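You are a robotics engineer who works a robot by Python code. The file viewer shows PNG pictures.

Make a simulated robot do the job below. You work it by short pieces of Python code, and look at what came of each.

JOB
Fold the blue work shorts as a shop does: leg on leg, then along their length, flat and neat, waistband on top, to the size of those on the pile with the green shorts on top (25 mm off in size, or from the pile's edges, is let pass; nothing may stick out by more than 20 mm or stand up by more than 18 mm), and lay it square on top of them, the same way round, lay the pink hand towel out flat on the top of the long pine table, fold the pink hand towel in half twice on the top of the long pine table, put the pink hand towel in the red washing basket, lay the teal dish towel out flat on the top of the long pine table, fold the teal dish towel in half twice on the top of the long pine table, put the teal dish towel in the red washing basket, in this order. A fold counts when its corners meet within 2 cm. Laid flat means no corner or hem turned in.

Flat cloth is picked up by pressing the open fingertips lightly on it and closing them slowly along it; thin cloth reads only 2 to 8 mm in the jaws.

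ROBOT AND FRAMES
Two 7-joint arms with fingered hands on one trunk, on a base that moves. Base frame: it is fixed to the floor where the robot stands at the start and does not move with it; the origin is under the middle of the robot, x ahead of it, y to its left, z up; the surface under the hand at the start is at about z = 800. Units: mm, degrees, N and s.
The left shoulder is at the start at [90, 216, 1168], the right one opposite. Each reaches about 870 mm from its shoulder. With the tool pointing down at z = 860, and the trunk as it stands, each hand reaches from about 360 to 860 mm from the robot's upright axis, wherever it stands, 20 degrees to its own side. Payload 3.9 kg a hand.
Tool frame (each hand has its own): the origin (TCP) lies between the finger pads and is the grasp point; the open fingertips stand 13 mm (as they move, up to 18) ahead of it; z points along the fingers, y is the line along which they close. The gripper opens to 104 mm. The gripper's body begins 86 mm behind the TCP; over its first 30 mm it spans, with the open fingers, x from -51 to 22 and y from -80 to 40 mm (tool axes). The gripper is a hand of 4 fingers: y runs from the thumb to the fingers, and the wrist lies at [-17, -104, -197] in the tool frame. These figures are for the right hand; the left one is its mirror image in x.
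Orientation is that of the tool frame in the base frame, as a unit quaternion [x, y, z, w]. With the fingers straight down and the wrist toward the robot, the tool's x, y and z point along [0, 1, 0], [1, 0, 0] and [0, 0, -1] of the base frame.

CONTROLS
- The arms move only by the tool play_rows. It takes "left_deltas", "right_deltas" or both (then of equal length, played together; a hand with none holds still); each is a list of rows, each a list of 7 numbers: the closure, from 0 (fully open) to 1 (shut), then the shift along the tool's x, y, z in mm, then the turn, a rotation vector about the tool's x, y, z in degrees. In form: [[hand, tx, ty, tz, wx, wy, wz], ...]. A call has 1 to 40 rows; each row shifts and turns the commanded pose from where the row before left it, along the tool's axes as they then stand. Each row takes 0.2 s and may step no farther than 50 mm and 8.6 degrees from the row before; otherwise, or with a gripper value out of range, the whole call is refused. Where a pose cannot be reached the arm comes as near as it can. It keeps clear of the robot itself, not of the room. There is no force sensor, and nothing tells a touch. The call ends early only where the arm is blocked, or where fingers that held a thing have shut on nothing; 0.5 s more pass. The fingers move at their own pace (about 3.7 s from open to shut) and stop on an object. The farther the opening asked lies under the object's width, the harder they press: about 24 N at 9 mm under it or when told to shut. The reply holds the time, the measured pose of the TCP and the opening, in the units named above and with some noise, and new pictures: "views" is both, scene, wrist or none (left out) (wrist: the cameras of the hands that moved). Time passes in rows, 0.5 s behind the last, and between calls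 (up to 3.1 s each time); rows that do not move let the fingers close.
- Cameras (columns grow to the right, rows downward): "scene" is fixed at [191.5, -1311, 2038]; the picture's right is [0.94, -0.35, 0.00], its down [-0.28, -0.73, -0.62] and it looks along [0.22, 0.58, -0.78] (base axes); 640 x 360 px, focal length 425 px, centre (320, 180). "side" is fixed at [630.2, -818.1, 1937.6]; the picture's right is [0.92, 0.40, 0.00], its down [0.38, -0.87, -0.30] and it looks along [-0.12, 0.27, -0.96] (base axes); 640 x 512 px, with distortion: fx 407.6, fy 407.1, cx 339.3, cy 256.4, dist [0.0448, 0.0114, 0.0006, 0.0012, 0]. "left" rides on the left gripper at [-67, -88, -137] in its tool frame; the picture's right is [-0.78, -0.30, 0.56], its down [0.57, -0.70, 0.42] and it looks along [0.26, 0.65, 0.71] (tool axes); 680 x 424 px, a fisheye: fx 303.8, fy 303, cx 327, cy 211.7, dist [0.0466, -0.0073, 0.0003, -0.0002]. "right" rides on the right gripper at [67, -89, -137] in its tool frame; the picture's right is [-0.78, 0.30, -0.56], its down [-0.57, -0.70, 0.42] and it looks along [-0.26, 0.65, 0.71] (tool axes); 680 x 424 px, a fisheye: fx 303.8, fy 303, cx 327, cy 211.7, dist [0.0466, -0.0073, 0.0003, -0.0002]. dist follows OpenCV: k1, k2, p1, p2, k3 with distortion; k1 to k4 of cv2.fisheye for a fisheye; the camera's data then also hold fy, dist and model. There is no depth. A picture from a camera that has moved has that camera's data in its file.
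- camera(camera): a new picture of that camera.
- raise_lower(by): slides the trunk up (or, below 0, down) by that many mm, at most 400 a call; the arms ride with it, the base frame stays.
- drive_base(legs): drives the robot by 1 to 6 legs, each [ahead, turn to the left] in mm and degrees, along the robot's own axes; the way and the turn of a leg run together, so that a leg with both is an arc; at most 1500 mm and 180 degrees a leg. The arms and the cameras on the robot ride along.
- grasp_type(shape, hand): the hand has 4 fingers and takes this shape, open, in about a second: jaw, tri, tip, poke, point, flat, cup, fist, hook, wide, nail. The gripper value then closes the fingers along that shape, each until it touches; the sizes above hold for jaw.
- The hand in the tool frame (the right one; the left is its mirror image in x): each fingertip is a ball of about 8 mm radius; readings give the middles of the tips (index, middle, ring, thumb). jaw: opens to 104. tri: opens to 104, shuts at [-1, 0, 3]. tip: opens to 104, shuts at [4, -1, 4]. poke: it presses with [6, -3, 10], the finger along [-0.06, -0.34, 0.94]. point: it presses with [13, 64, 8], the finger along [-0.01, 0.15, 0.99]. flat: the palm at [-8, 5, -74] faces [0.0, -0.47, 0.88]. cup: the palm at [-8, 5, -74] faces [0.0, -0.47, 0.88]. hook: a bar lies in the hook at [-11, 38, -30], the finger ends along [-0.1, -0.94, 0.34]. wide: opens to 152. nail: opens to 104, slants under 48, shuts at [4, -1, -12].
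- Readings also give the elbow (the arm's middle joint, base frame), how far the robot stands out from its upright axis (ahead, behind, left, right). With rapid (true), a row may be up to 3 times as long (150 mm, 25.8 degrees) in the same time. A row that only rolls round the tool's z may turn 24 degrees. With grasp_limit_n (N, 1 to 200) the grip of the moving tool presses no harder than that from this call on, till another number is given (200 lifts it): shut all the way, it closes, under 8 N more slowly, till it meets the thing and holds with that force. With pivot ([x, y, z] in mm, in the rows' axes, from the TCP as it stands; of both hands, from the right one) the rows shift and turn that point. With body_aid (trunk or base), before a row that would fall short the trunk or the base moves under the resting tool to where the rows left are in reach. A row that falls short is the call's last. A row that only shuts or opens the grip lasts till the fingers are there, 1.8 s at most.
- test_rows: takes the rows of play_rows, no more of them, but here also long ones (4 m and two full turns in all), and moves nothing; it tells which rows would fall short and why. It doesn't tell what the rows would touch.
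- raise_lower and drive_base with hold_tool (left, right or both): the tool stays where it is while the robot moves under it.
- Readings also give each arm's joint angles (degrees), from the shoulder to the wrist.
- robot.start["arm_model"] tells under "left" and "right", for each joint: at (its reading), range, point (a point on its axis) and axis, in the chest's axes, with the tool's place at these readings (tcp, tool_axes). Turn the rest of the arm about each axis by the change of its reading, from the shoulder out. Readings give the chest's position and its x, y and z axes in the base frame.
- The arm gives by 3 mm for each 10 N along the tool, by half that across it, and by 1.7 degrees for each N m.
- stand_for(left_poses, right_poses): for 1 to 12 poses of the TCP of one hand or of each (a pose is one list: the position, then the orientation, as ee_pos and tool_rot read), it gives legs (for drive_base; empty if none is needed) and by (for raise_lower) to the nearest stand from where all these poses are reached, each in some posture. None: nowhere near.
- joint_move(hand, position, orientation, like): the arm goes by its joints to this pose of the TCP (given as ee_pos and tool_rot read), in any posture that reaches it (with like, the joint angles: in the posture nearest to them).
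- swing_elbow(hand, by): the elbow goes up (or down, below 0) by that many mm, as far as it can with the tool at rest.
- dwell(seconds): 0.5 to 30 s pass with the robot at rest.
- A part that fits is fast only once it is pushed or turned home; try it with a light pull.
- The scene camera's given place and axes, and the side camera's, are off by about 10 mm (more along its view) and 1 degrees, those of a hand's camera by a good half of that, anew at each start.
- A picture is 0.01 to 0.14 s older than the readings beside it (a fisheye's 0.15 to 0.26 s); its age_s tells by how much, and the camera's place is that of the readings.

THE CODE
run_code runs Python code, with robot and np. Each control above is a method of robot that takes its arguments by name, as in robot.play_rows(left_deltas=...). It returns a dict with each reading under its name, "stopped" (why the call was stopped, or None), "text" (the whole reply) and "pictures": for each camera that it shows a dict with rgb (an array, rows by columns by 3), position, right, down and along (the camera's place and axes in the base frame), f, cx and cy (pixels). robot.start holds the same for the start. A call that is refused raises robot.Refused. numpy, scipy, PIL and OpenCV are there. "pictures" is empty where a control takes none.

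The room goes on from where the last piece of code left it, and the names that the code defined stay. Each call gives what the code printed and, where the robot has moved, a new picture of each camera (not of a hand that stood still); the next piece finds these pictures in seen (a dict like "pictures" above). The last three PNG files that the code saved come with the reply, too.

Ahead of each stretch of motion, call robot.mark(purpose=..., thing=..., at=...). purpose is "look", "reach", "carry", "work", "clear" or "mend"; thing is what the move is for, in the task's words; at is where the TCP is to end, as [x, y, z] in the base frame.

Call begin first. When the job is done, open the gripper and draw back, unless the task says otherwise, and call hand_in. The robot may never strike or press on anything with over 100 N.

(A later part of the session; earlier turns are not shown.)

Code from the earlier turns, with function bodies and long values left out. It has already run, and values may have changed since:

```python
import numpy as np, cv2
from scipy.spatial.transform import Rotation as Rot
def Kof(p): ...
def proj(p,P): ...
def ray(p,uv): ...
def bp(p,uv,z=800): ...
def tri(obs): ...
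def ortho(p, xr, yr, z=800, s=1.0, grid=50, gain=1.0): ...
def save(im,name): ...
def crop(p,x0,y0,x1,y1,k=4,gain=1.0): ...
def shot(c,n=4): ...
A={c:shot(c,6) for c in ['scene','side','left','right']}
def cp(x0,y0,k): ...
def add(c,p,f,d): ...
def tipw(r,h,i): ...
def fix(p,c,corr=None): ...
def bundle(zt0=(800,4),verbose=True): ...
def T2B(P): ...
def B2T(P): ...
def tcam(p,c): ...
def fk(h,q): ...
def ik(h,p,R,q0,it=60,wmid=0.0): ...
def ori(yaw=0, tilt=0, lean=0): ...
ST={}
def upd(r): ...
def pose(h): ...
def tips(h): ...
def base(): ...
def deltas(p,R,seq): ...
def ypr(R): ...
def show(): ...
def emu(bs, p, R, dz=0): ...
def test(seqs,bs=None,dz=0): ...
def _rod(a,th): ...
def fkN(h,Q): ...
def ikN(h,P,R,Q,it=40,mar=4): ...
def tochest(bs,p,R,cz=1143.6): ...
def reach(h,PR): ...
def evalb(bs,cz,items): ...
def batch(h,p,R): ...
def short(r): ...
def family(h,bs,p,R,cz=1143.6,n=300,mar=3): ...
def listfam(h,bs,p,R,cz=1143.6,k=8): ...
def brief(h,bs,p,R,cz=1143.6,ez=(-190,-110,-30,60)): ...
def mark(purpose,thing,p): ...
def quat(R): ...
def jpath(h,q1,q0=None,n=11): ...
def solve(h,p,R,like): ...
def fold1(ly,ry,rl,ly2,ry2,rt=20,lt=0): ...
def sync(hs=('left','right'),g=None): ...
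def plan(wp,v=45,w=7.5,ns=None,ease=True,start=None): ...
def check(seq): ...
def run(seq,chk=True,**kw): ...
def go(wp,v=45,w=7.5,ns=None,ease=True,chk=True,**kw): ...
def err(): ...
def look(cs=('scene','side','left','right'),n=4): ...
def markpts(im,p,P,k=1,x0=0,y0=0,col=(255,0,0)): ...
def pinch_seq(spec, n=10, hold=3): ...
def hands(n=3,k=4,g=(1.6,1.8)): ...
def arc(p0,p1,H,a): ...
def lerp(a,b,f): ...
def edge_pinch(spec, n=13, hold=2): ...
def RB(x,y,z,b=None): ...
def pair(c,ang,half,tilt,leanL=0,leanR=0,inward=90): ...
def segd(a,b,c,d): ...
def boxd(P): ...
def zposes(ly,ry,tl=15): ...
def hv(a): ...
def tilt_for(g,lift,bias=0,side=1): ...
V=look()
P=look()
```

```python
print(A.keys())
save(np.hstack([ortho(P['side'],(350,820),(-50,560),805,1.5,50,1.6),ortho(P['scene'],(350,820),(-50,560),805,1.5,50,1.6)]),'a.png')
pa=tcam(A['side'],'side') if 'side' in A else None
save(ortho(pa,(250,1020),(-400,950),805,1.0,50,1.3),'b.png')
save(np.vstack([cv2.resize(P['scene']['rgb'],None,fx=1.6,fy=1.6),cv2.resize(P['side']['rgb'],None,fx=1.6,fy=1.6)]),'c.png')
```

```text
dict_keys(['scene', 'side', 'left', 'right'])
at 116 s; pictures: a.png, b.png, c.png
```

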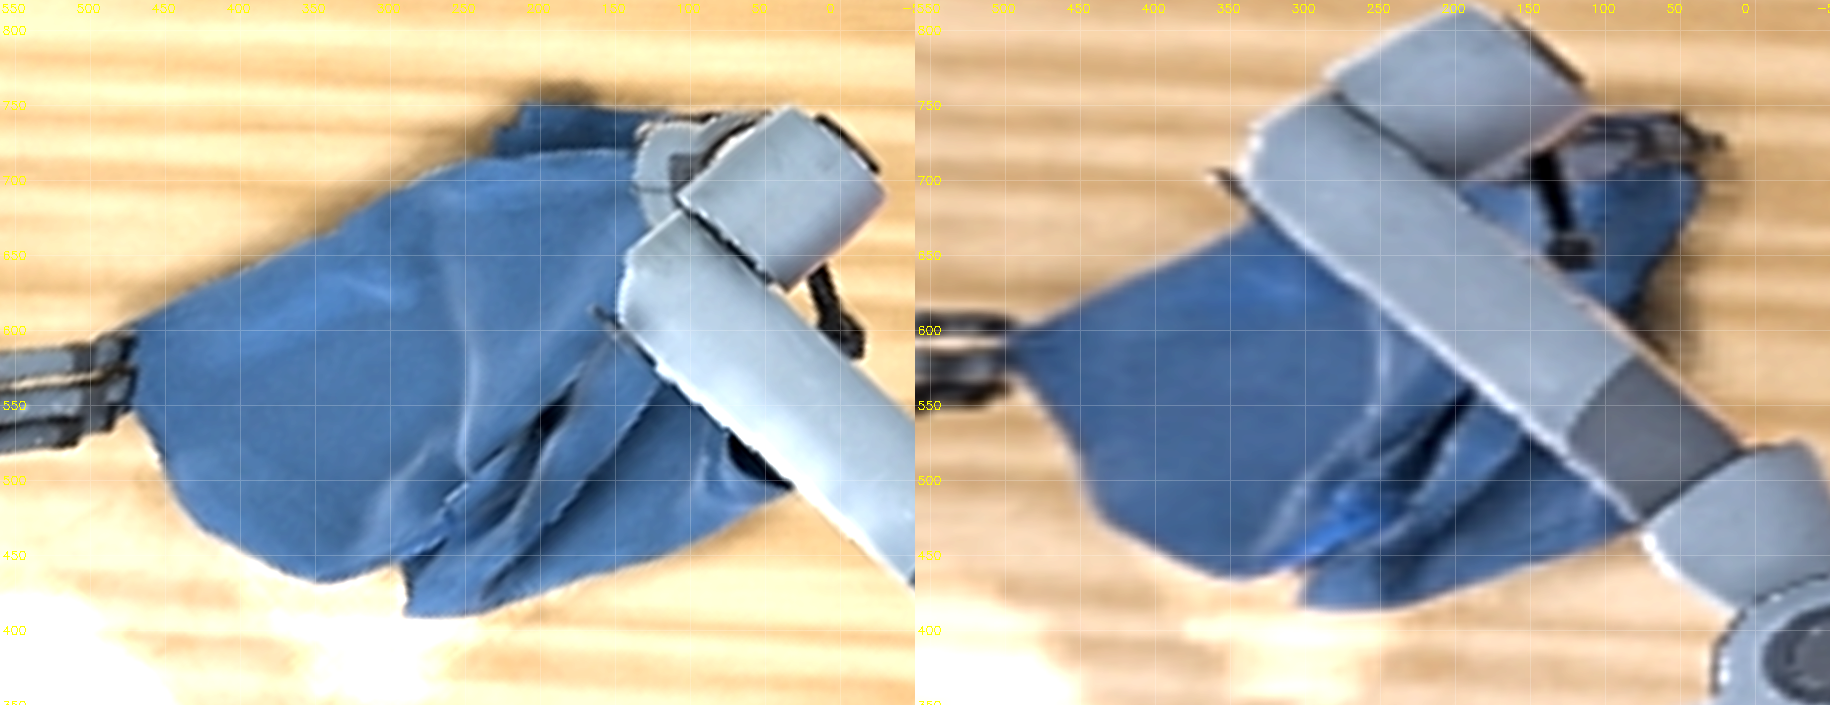

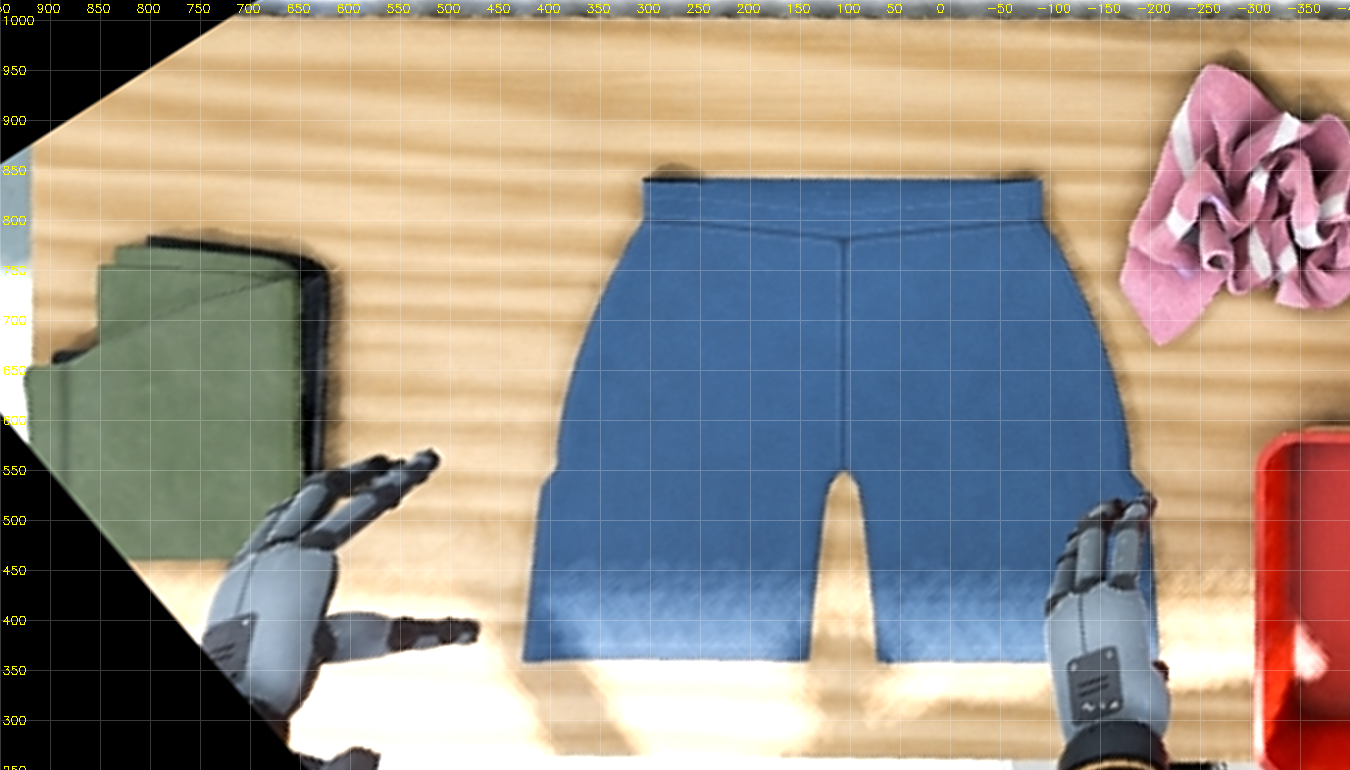

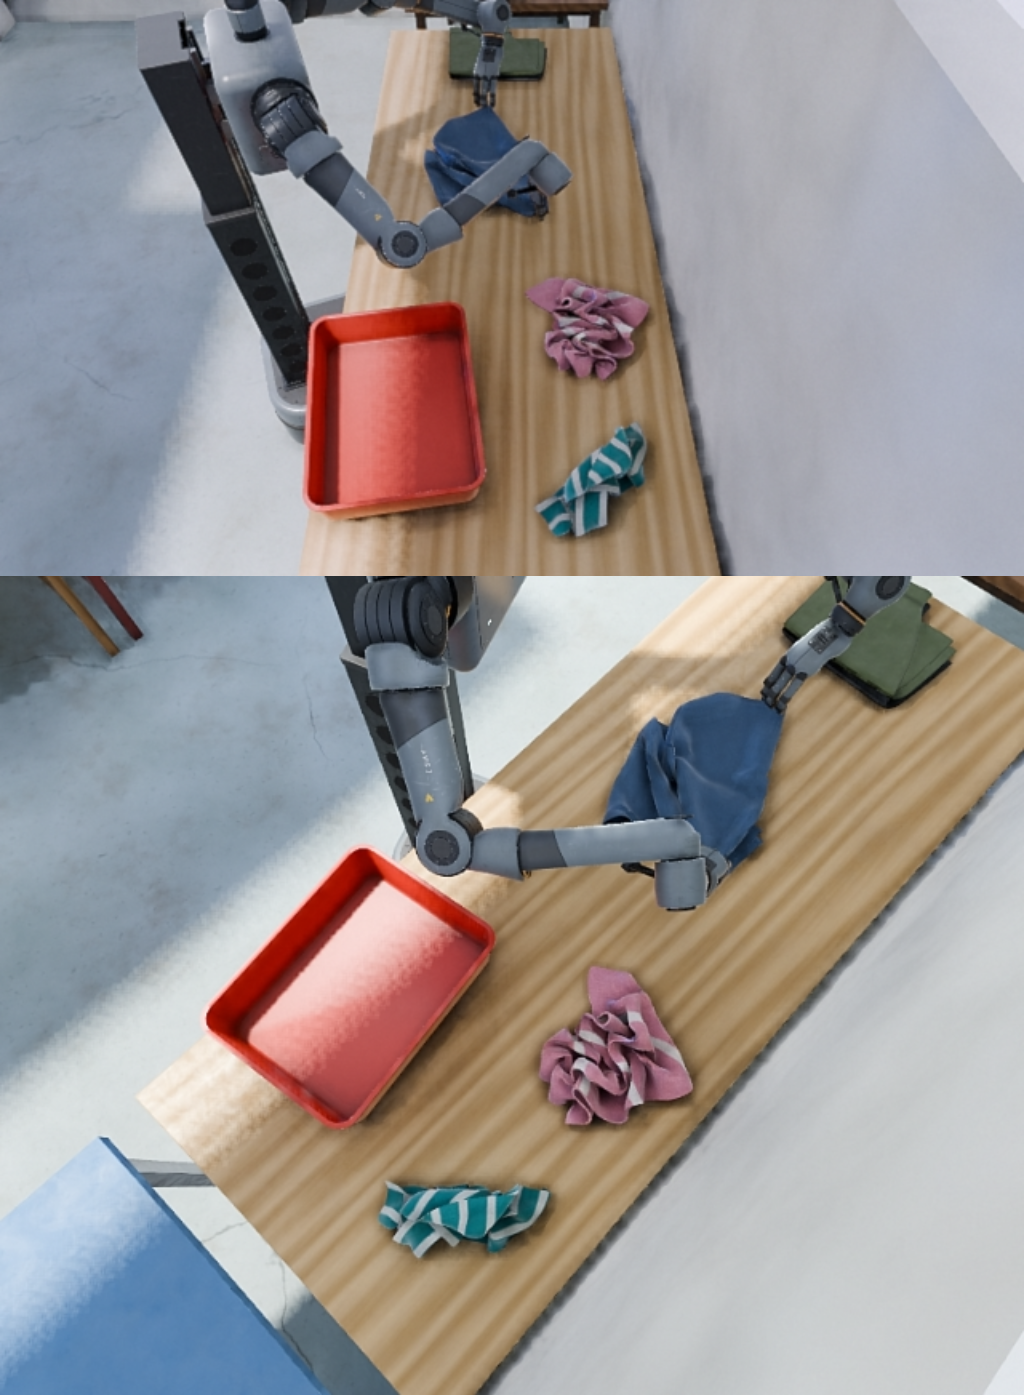

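```python
def sim(h,seq,q0=None,bs=None,cz=None,every=1,pr=True):
    bs=base() if bs is None else bs; cz=ST['chest position'][2] if cz is None else cz
    q=np.array(ST[h+'_joint angles'] if q0 is None else q0,float); out=[]
    Rb=Rot.from_euler('z',bs[2],degrees=True).as_matrix(); o=np.array([bs[0],bs[1],cz])
    for i,(p,R,g) in enumerate(seq):
        Pc,Rc=tochest(bs,p,R,cz); Q,e,pts=ikN(h,Pc[None],Rc[None],q[None],it=30); q=Q[0]
        el=Rb@pts[0,3]+o; wr=Rb@pts[0,5]+o; out.append((q,e[0],el,wr))
        if pr and (i%every==0 or i==len(seq)-1): print(i,np.round(p),'e %.1f'%e[0],q.round().astype(int).tolist(),'el',el.round(),'wr',wr.round(),'box',boxd(pts[0,5]).round())
    return out
wp={'left':[((577,465,812),ori(-100,2),1),((530,420,920),ori(-95,5),1),((440,270,1020),ori(-85,8),1),((400,60,990),ori(-85,12),1),((390,-90,860),ori(-85,20),1)]}
s=plan(wp); sim('left',s['left'],every=2); print(check(s))
```

```text
0 [578. 468. 840.] e 0.0 [71, 37, -124, 25, -8, 86, 42] el [ 318.  454. 1164.] wr [ 614.  577. 1031.] box 580.0
2 [571. 458. 827.] e 0.0 [69, 40, -117, 31, -15, 82, 44] el [ 309.  465. 1166.] wr [ 604.  569. 1018.] box 568.0
4 [536. 427. 909.] e 0.0 [80, 61, -114, 66, -21, 71, 56] el [ 257.  521. 1254.] wr [ 564.  545. 1097.] box 521.0
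6 [500. 382. 963.] e 0.0 [87, 73, -114, 88, -24, 64, 66] el [ 210.  540. 1296.] wr [ 521.  505. 1148.] box 462.0
8 [ 461.  320. 1007.] e 0.0 [92, 82, -113, 106, -27, 56, 78] el [ 170.  546. 1322.] wr [ 473.  449. 1189.] box 389.0
10 [ 435.  253. 1020.] e 0.0 [95, 83, -114, 119, -30, 45, 88] el [ 164.  546. 1330.] wr [ 440.  386. 1199.] box 324.0
12 [ 417.  176. 1013.] e 0.0 [95, 76, -114, 126, -32, 33, 95] el [ 199.  536. 1329.] wr [ 422.  313. 1189.] box 271.0
14 [404.  96. 999.] e 0.0 [97, 63, -114, 128, -33, 20, 102] el [ 260.  509. 1324.] wr [ 409.  238. 1171.] box 232.0
16 [397.  28. 977.] e 0.0 [95, 49, -113, 125, -32, 9, 106] el [ 315.  469. 1305.] wr [ 401.  177. 1144.] box 205.0
18 [392. -33. 929.] e 0.0 [87, 35, -112, 117, -33, 0, 105] el [ 354.  427. 1248.] wr [ 395.  125. 1087.] box 182.0
20 [390. -81. 872.] e 0.0 [76, 24, -111, 105, -35, -2, 101] el [ 361.  392. 1173.] wr [ 393.   84. 1023.] box 170.0
21 [390. -90. 860.] e 0.0 [73, 22, -111, 103, -36, -2, 100] el [ 359.  386. 1156.] wr [ 392.   76. 1009.] box 171.0
None
at 116 s; pictures: scene, side
```

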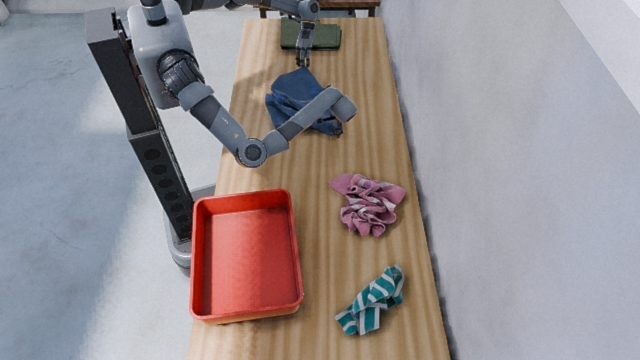

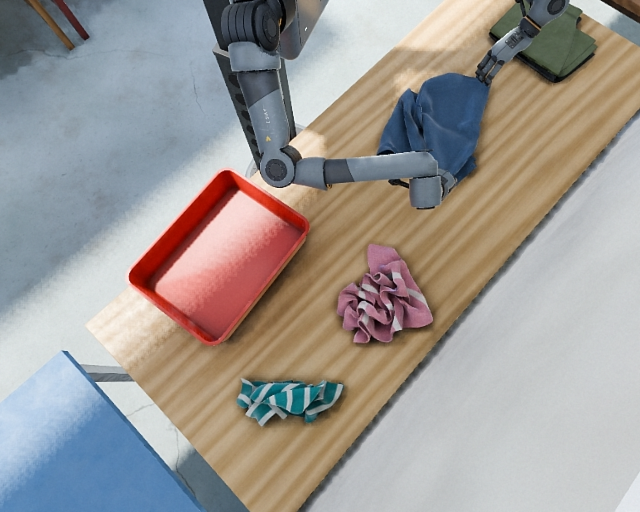

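```python
mark('mend','blue work shorts',(575,462,811))
go({'left':[((577,469,810.5),ori(-100,tilt_for(0.47,1.5)),0.47)]},v=25)
err()
D=hands()
```

```text
NOT RUN {'left hand would fall short': 'row 2 (row 2: joint 3 at its end (1 is at the shoulder); short by 11.0 mm and 0.0 degrees; another posture of the arm reaches the last pose; with body_aid the robot looks for a place from which the rows are in reach)'}
left cmd [578. 468. 860.] g 0.47 err [-0.9  1.1 -0.9] rot [-0.5  0.1  0.2] gap 53.9 
    tipsT [[560.5, 436.3, 857.6], [581.2, 432.1, 857.4], [604.1, 427.7, 861.8], [583.1, 505.5, 853.8]] 
    tool [[-10.5, 35.1, 3.6], [10.6, 35.6, 3.9], [33.9, 36.1, -0.4], [-0.5, -37.1, 3.0]]
right cmd [715.   0. 875.] g 0.47 err [0.2 1.2 1. ] rot [ 0.2 -0.   0. ] gap 53.6 
    tipsT [[703.1, 33.2, 872.6], [723.4, 37.1, 873.9], [744.4, 38.5, 879.7], [718.7, -34.1, 871.4]] 
    tool [[9.5, 32.8, 3.9], [-11.1, 34.9, 3.8], [-32.5, 34.7, -0.9], [-0.2, -35.6, 3.5]]
at 116 s; pictures: scene, side, h.png
```

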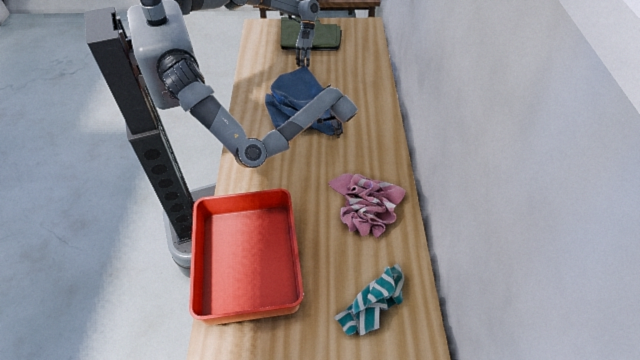

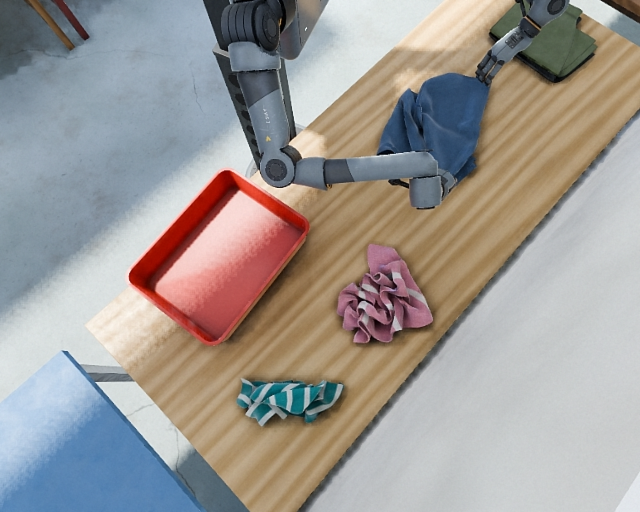

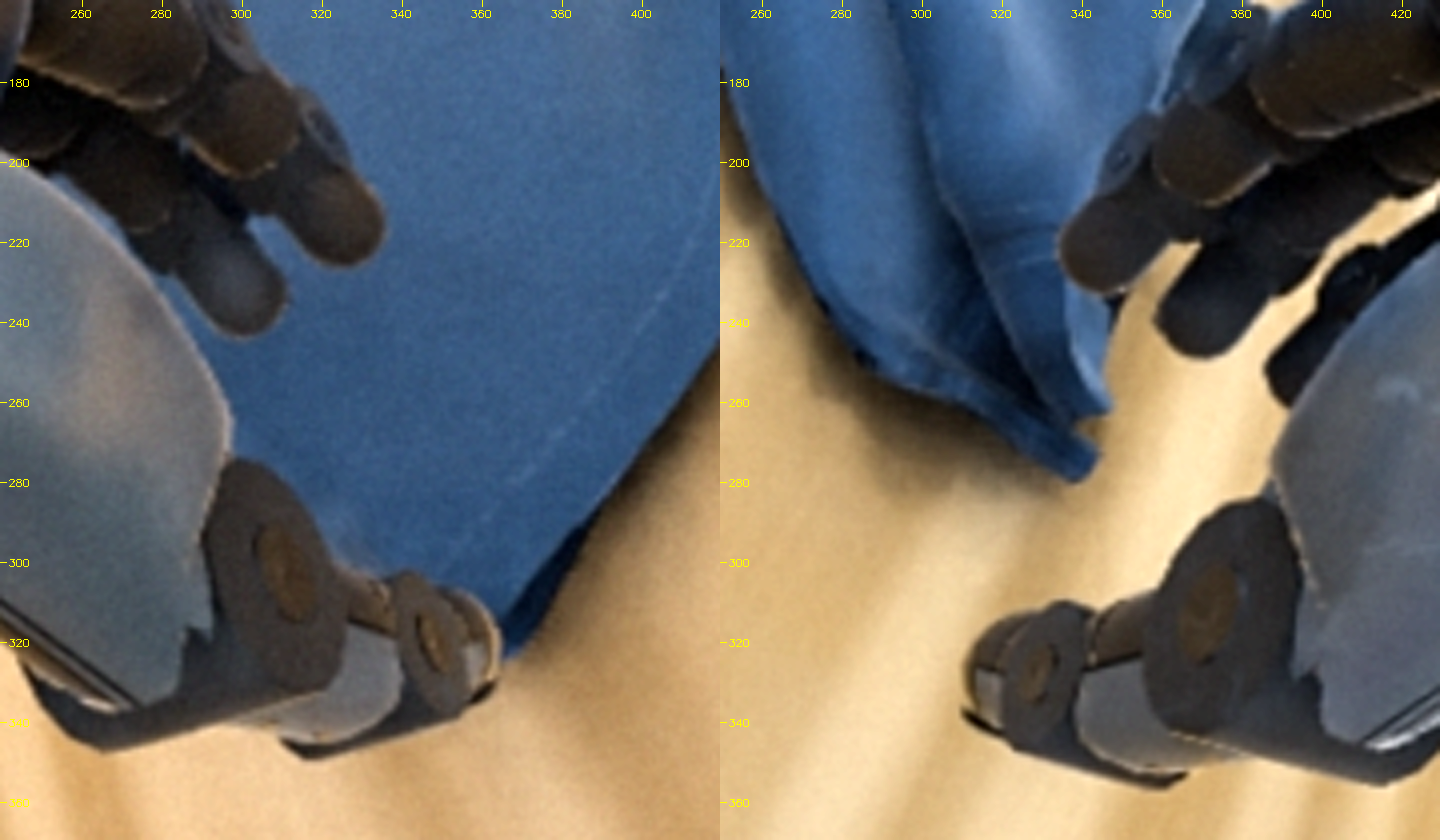

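```python
mark('mend','blue work shorts',(575,462,811))
b=10*np.sin(np.radians(8))
go({'left':[((577,469,810.5),ori(-100,tilt_for(0.47,1.5,b),8),0.47)]},v=25)
err()
D=hands()
```

```text
left cmd [577.  469.  810.5] g 0.47 err [-1.2  1.4  3.9] rot [ 0.1  0.1 -0.3] gap 53.9 
    tipsT [[559.9, 437.4, 811.0], [580.4, 433.3, 813.7], [602.5, 429.3, 821.3], [583.4, 505.6, 810.0]] 
    tool [[-10.5, 35.1, 3.6], [10.6, 35.6, 3.9], [33.9, 36.1, -0.4], [0.9, -36.2, 2.8]]
right cmd [715.   0. 875.] g 0.47 err [-1.2 -0.2  1.4] rot [ 0.2 -0.1 -0.1] gap 53.6 
    tipsT [[701.6, 31.7, 873.0], [721.9, 35.6, 874.3], [743.0, 37.2, 880.1], [717.4, -35.5, 871.8]] 
    tool [[9.5, 32.8, 3.9], [-11.1, 34.9, 3.8], [-32.5, 34.7, -0.9], [-0.2, -35.6, 3.5]]
at 117 s; pictures: scene, left, side, h.png
```

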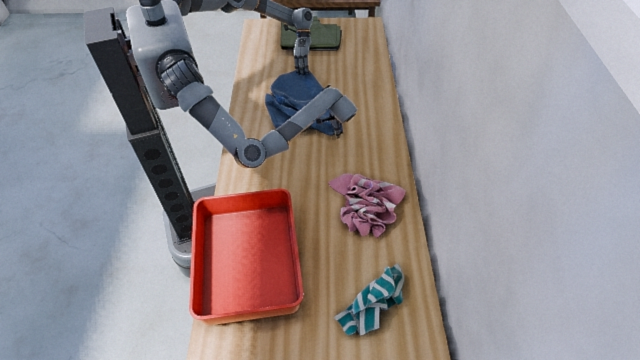

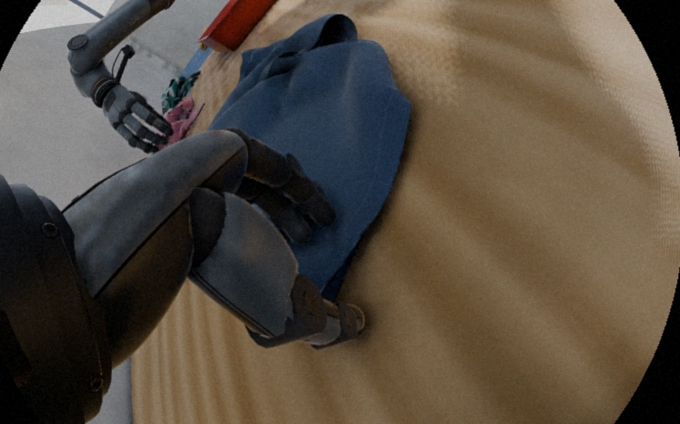

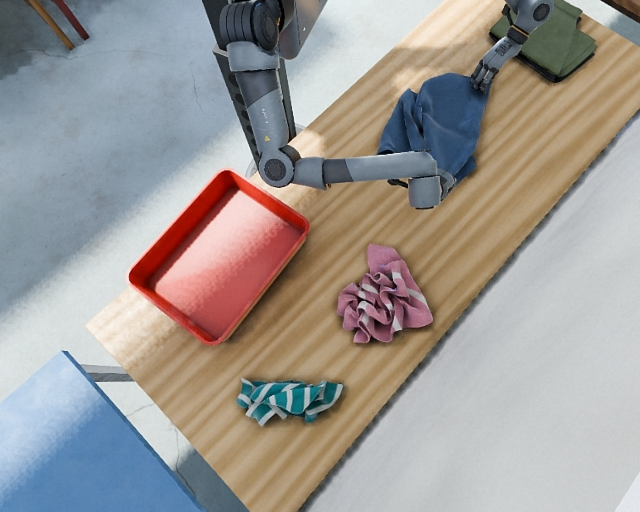

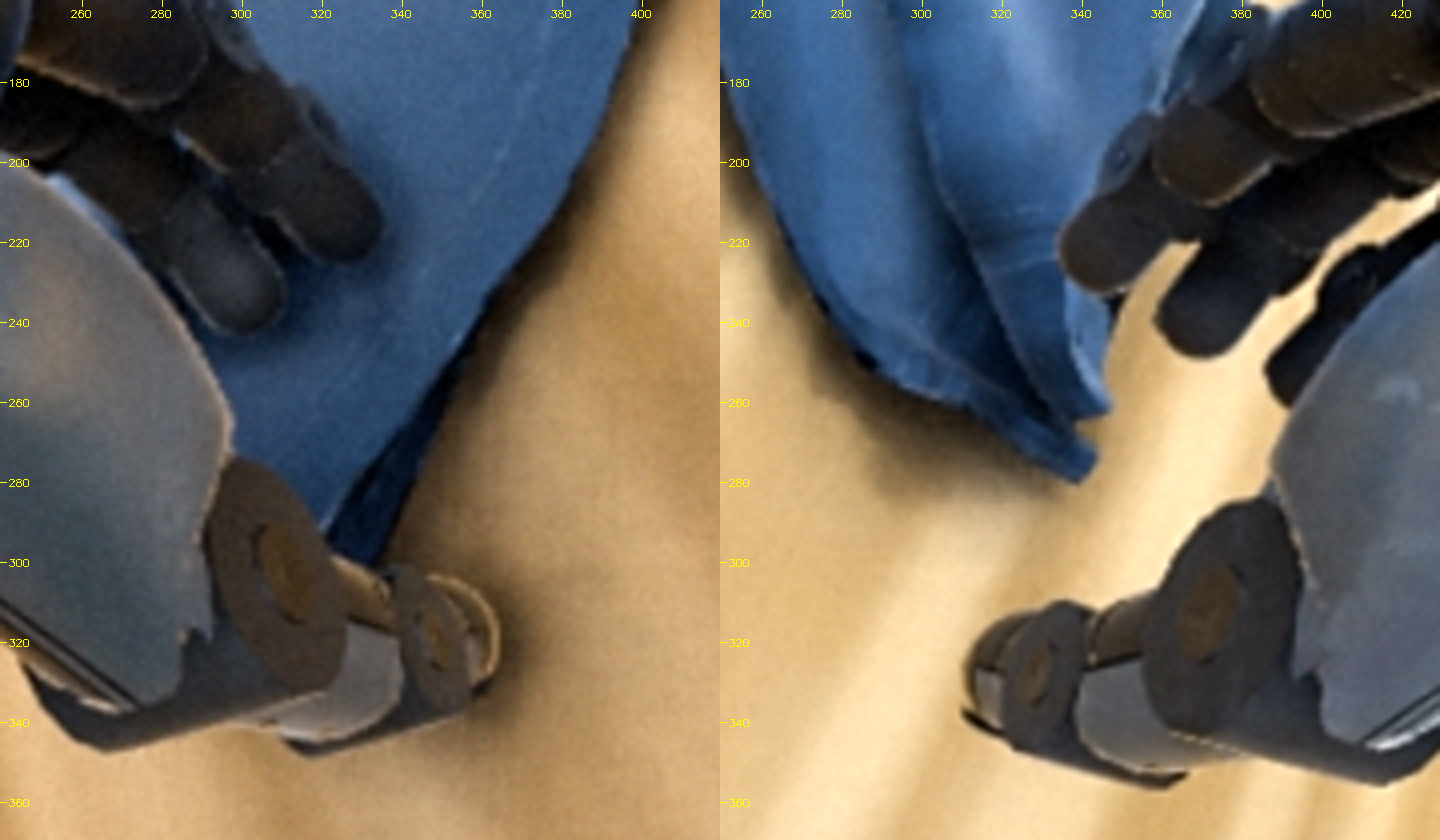

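```python
run(edge_pinch({'left':dict(yaw=-100,side=1,lift=1.3,lean=8,bias=b,dz=1.5,keep=0.8)},n=11))
err()
D=hands()
```

```text
left cmd [573.7 450.1 812. ] g 1.00 err [-0.8  2.   1.3] rot [-0.   0.3  0. ] gap 9.6 
    tipsT [[563.3, 443.7, 809.9], [581.5, 437.3, 813.3], [600.5, 438.9, 817.8], [573.6, 457.7, 811.6]] 
    tool [[-8.4, 9.5, 3.6], [11.0, 12.7, 3.4], [29.8, 8.1, 0.9], [-0.5, -5.9, 0.8]]
right cmd [715.   0. 875.] g 0.47 err [-0.3  0.7  0.8] rot [ 0.2 -0.  -0.1] gap 53.6 
    tipsT [[702.4, 32.6, 872.4], [722.7, 36.6, 873.7], [743.8, 38.1, 879.5], [718.2, -34.6, 871.2]] 
    tool [[9.5, 32.8, 3.9], [-11.1, 34.9, 3.8], [-32.5, 34.7, -0.9], [-0.2, -35.6, 3.5]]
at 121 s; pictures: scene, left, side, h.png
```

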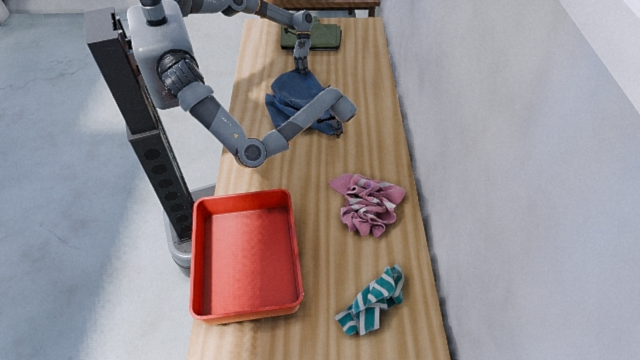

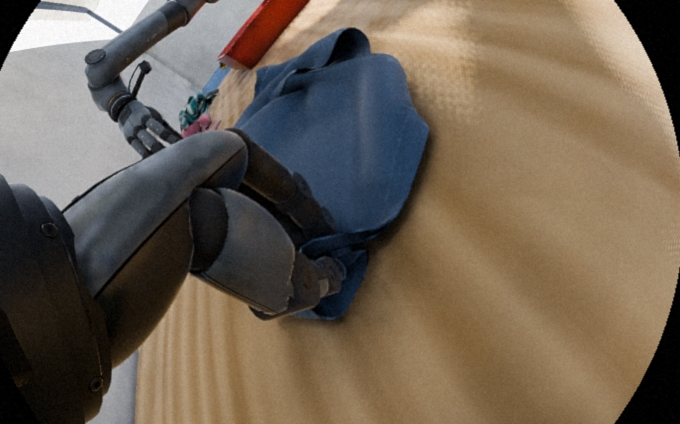

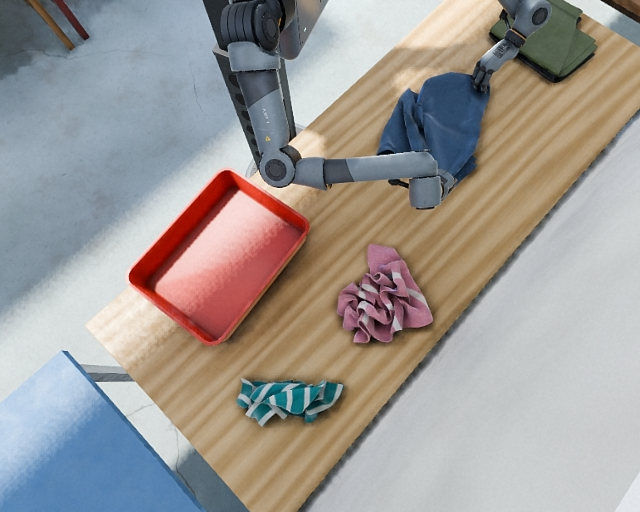

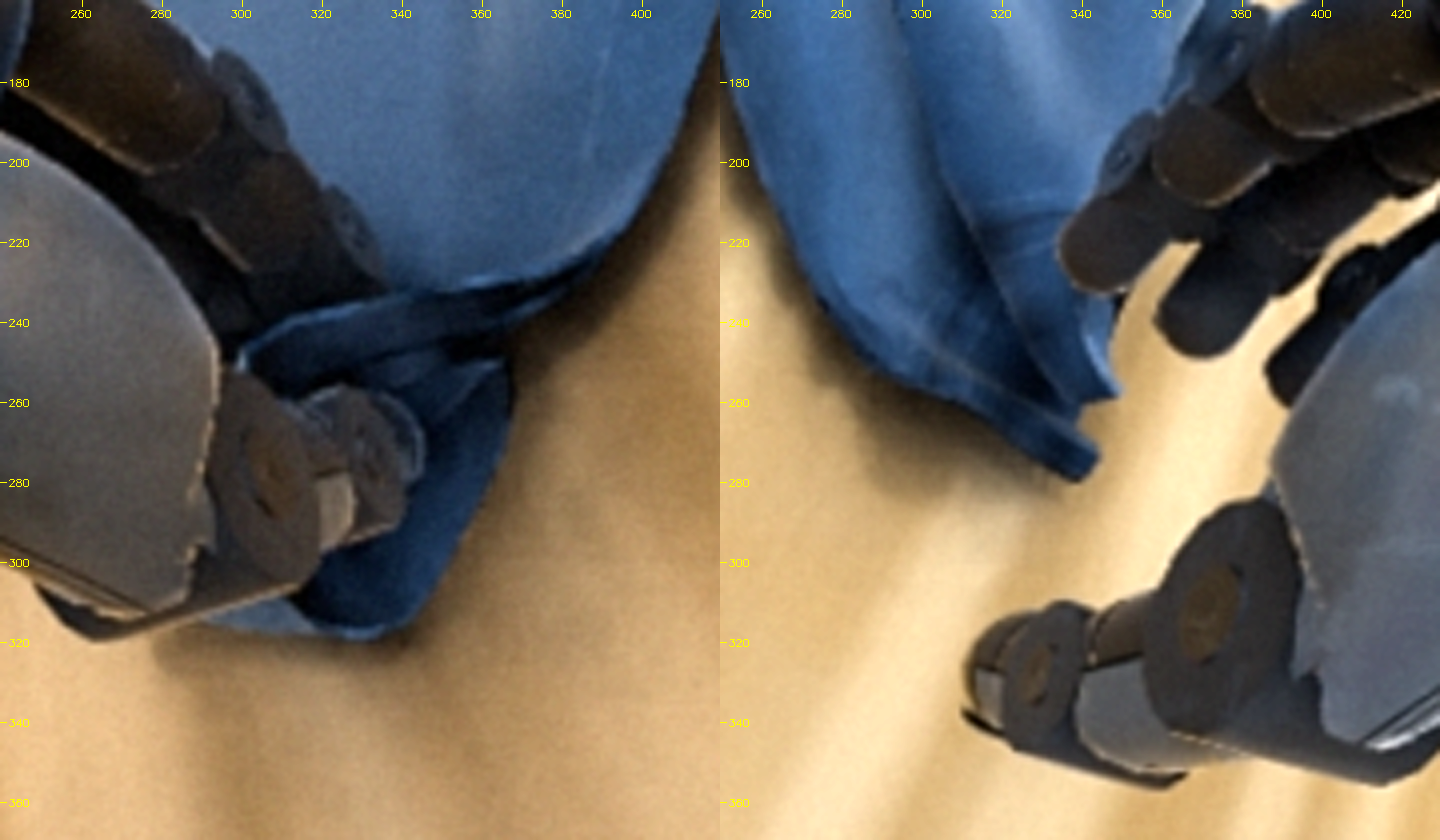

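```python
mark('mend','blue work shorts',(352,-55,850))
wp={'left':[((530,405,915),ori(-95,5,5),1),((440,270,1005),ori(-88,8),1),((380,90,975),ori(-85,12),1),((352,-55,850),ori(-85,15),1)]}
go(wp,v=45)
show()
P=look()
save(np.hstack([ortho(P['side'],(250,820),(-200,450),805,1.3,50,1.4),ortho(P['scene'],(250,820),(-200,450),805,1.3,50,1.4)]),'a.png')
```

```text
t 124.8 stopped None base [96.  35.6 19.4] chest z 1234.5
left [350.3 -53.3 850. ] ypr [-85.3  15.1  -0.2] gap 8.7 q [78.0, 26.0, -118.0, 113.0, -26.0, -9.0, 91.0] elb [ 356.  399. 1184.]
   tips [[-8.4, 9.5, 3.6], [10.8, 10.3, 2.4], [29.8, 7.4, -0.3], [-0.3, -6.0, 1.0]]
right [715.4   1.2 875.4] ypr [95.1  1.7 -3. ] gap 53.6 q [23.0, 43.0, -17.0, 93.0, 78.0, -76.0, -55.0] elb [ 423. -279. 1049.]
   tips [[9.5, 32.8, 3.9], [-11.1, 34.9, 3.8], [-32.5, 34.7, -0.9], [-0.2, -35.6, 3.5]]
at 125 s; pictures: scene, left, side, a.png
```

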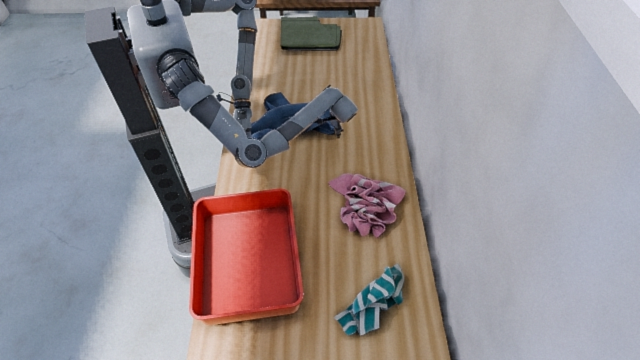

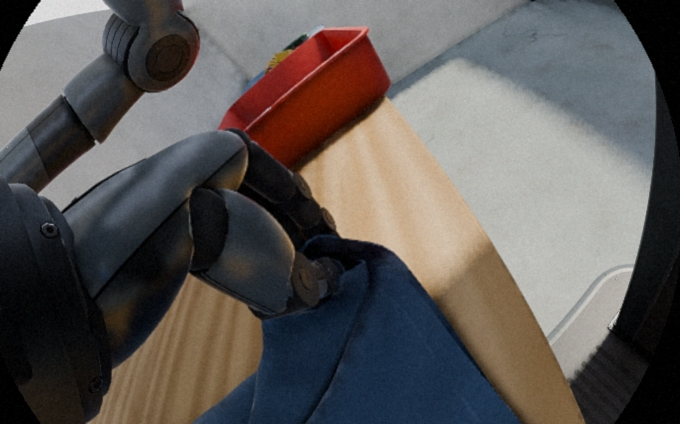

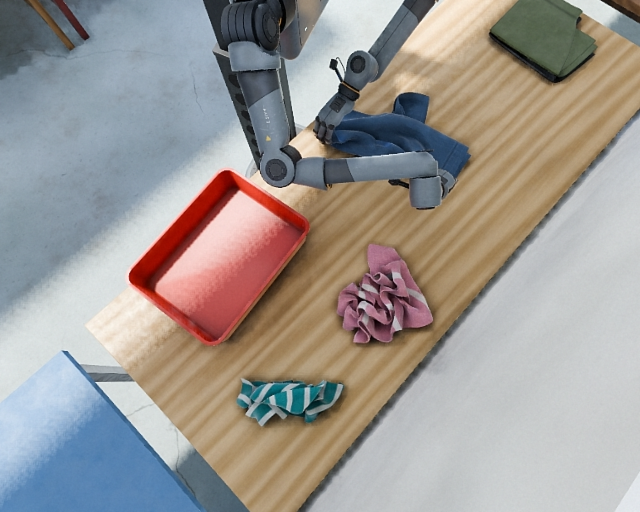

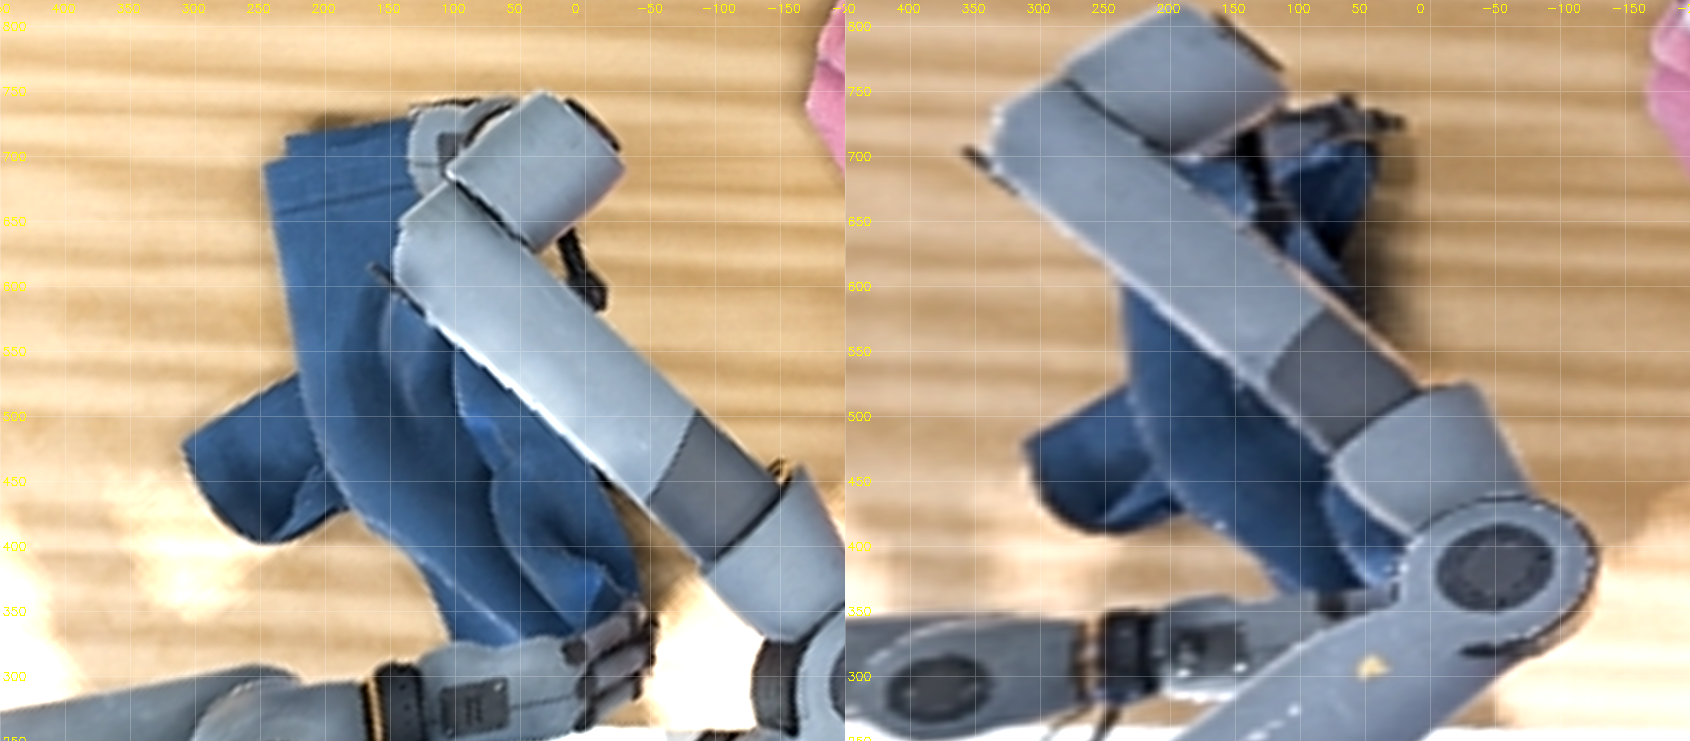

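```python
save(np.clip(cv2.resize(P['right']['rgb'],None,fx=2.2,fy=2.2,interpolation=cv2.INTER_CUBIC)*1.5,0,255).astype(np.uint8),'b.png')
save(ortho(P['right'],(450,820),(-100,330),812,2.2,50,1.6),'c.png')
```

```text
at 125 s; pictures: b.png, c.png
```

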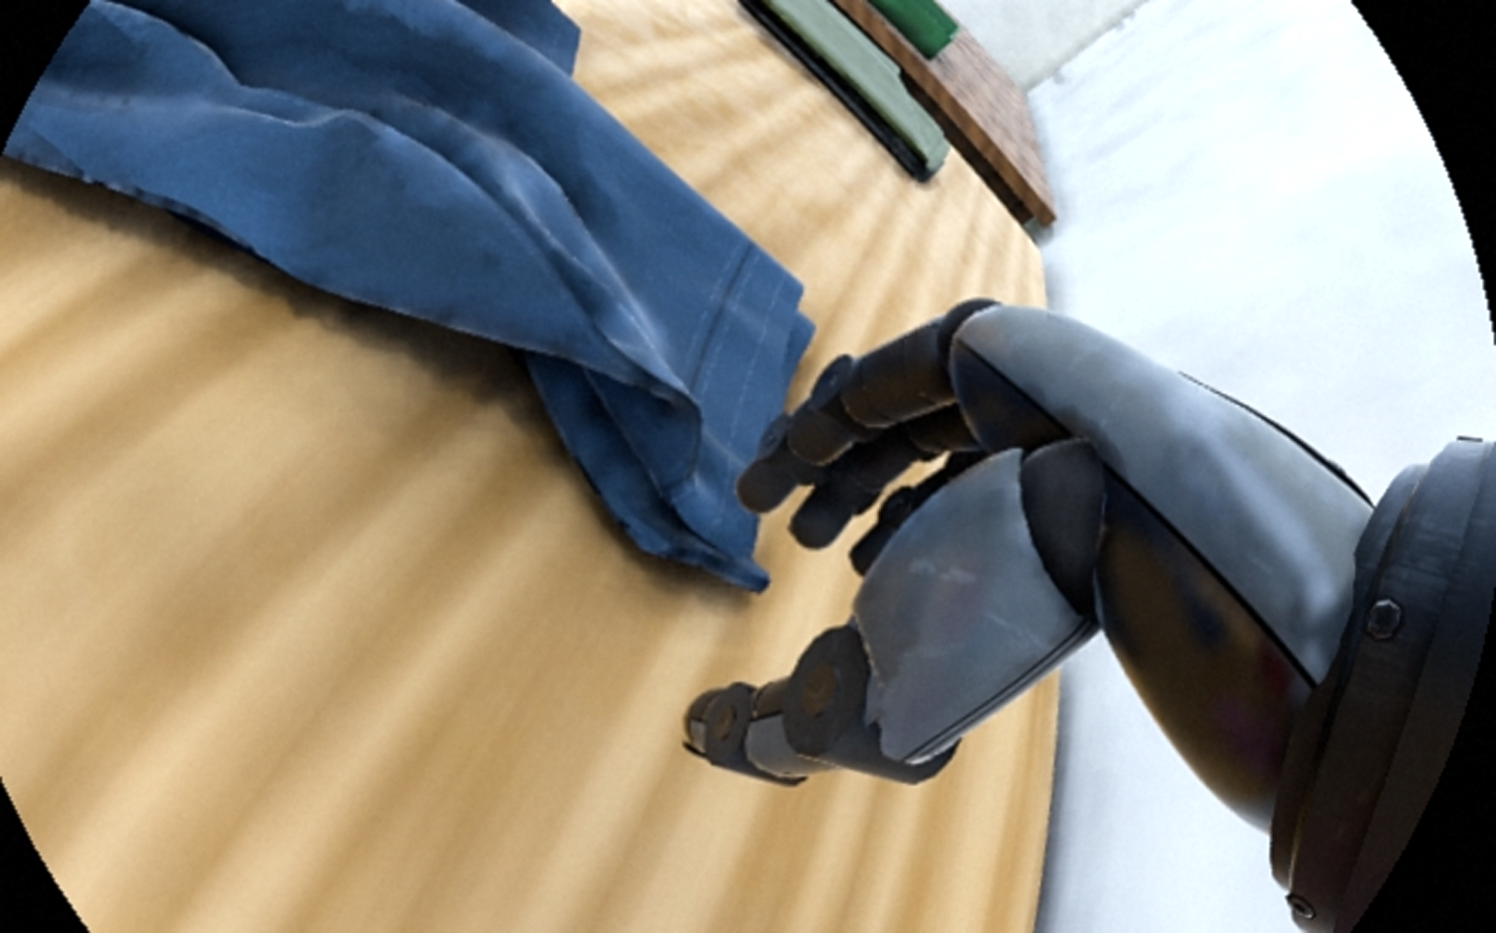

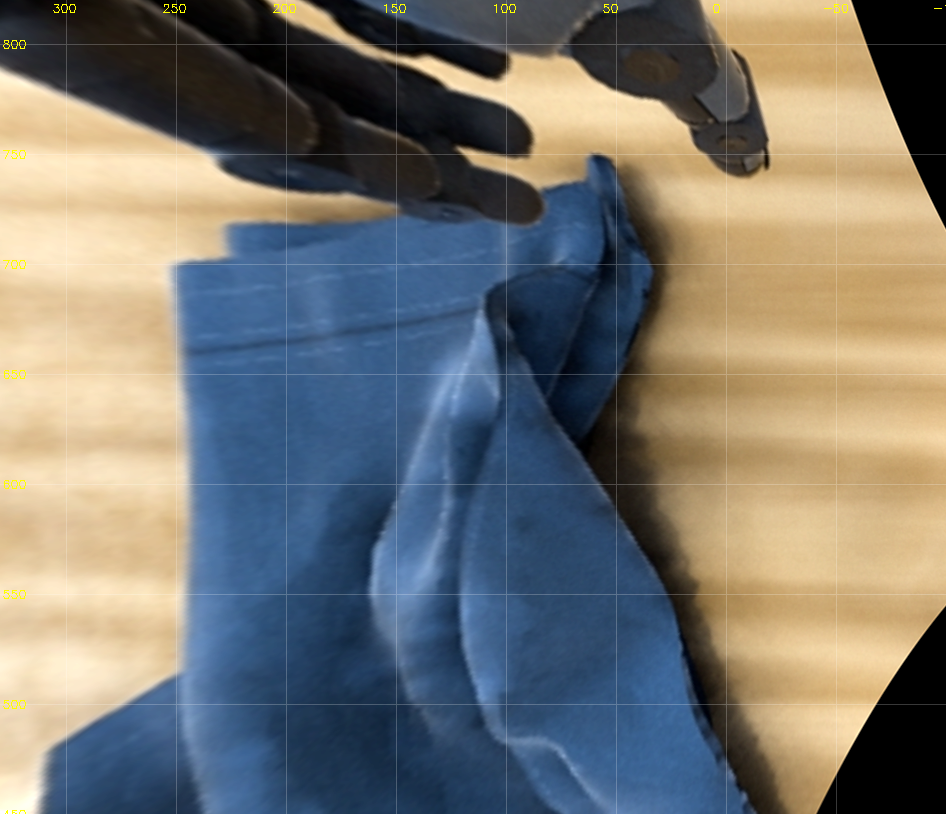

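```python
mark('mend','blue work shorts',(292,-30,832))
go({'left':[((292,-30,832),ori(-85,15),1)]},v=25)
show()
P=look()
save(np.clip(cv2.resize(P['right']['rgb'],None,fx=2.2,fy=2.2,interpolation=cv2.INTER_CUBIC)*1.5,0,255).astype(np.uint8),'b.png')
save(ortho(P['right'],(450,820),(-100,330),812,2.2,50,1.6),'c.png')
```

```text
t 126.4 stopped None base [96.  35.6 19.4] chest z 1234.5
left [290.3 -28.5 832.1] ypr [-85.3  15.2  -0.2] gap 8.7 q [72.0, 30.0, -123.0, 120.0, -32.0, -16.0, 88.0] elb [ 335.  423. 1162.]
   tips [[-8.4, 9.5, 3.6], [10.8, 10.3, 2.4], [29.8, 7.4, -0.3], [-0.3, -6.0, 1.0]]
right [715.4   1.  875.3] ypr [95.1  1.9 -2.9] gap 53.6 q [23.0, 43.0, -17.0, 93.0, 78.0, -76.0, -55.0] elb [ 423. -279. 1049.]
   tips [[9.5, 32.8, 3.9], [-11.1, 34.9, 3.8], [-32.5, 34.7, -0.9], [-0.2, -35.6, 3.5]]
at 126 s; pictures: scene, left, side, b.png, c.png
```

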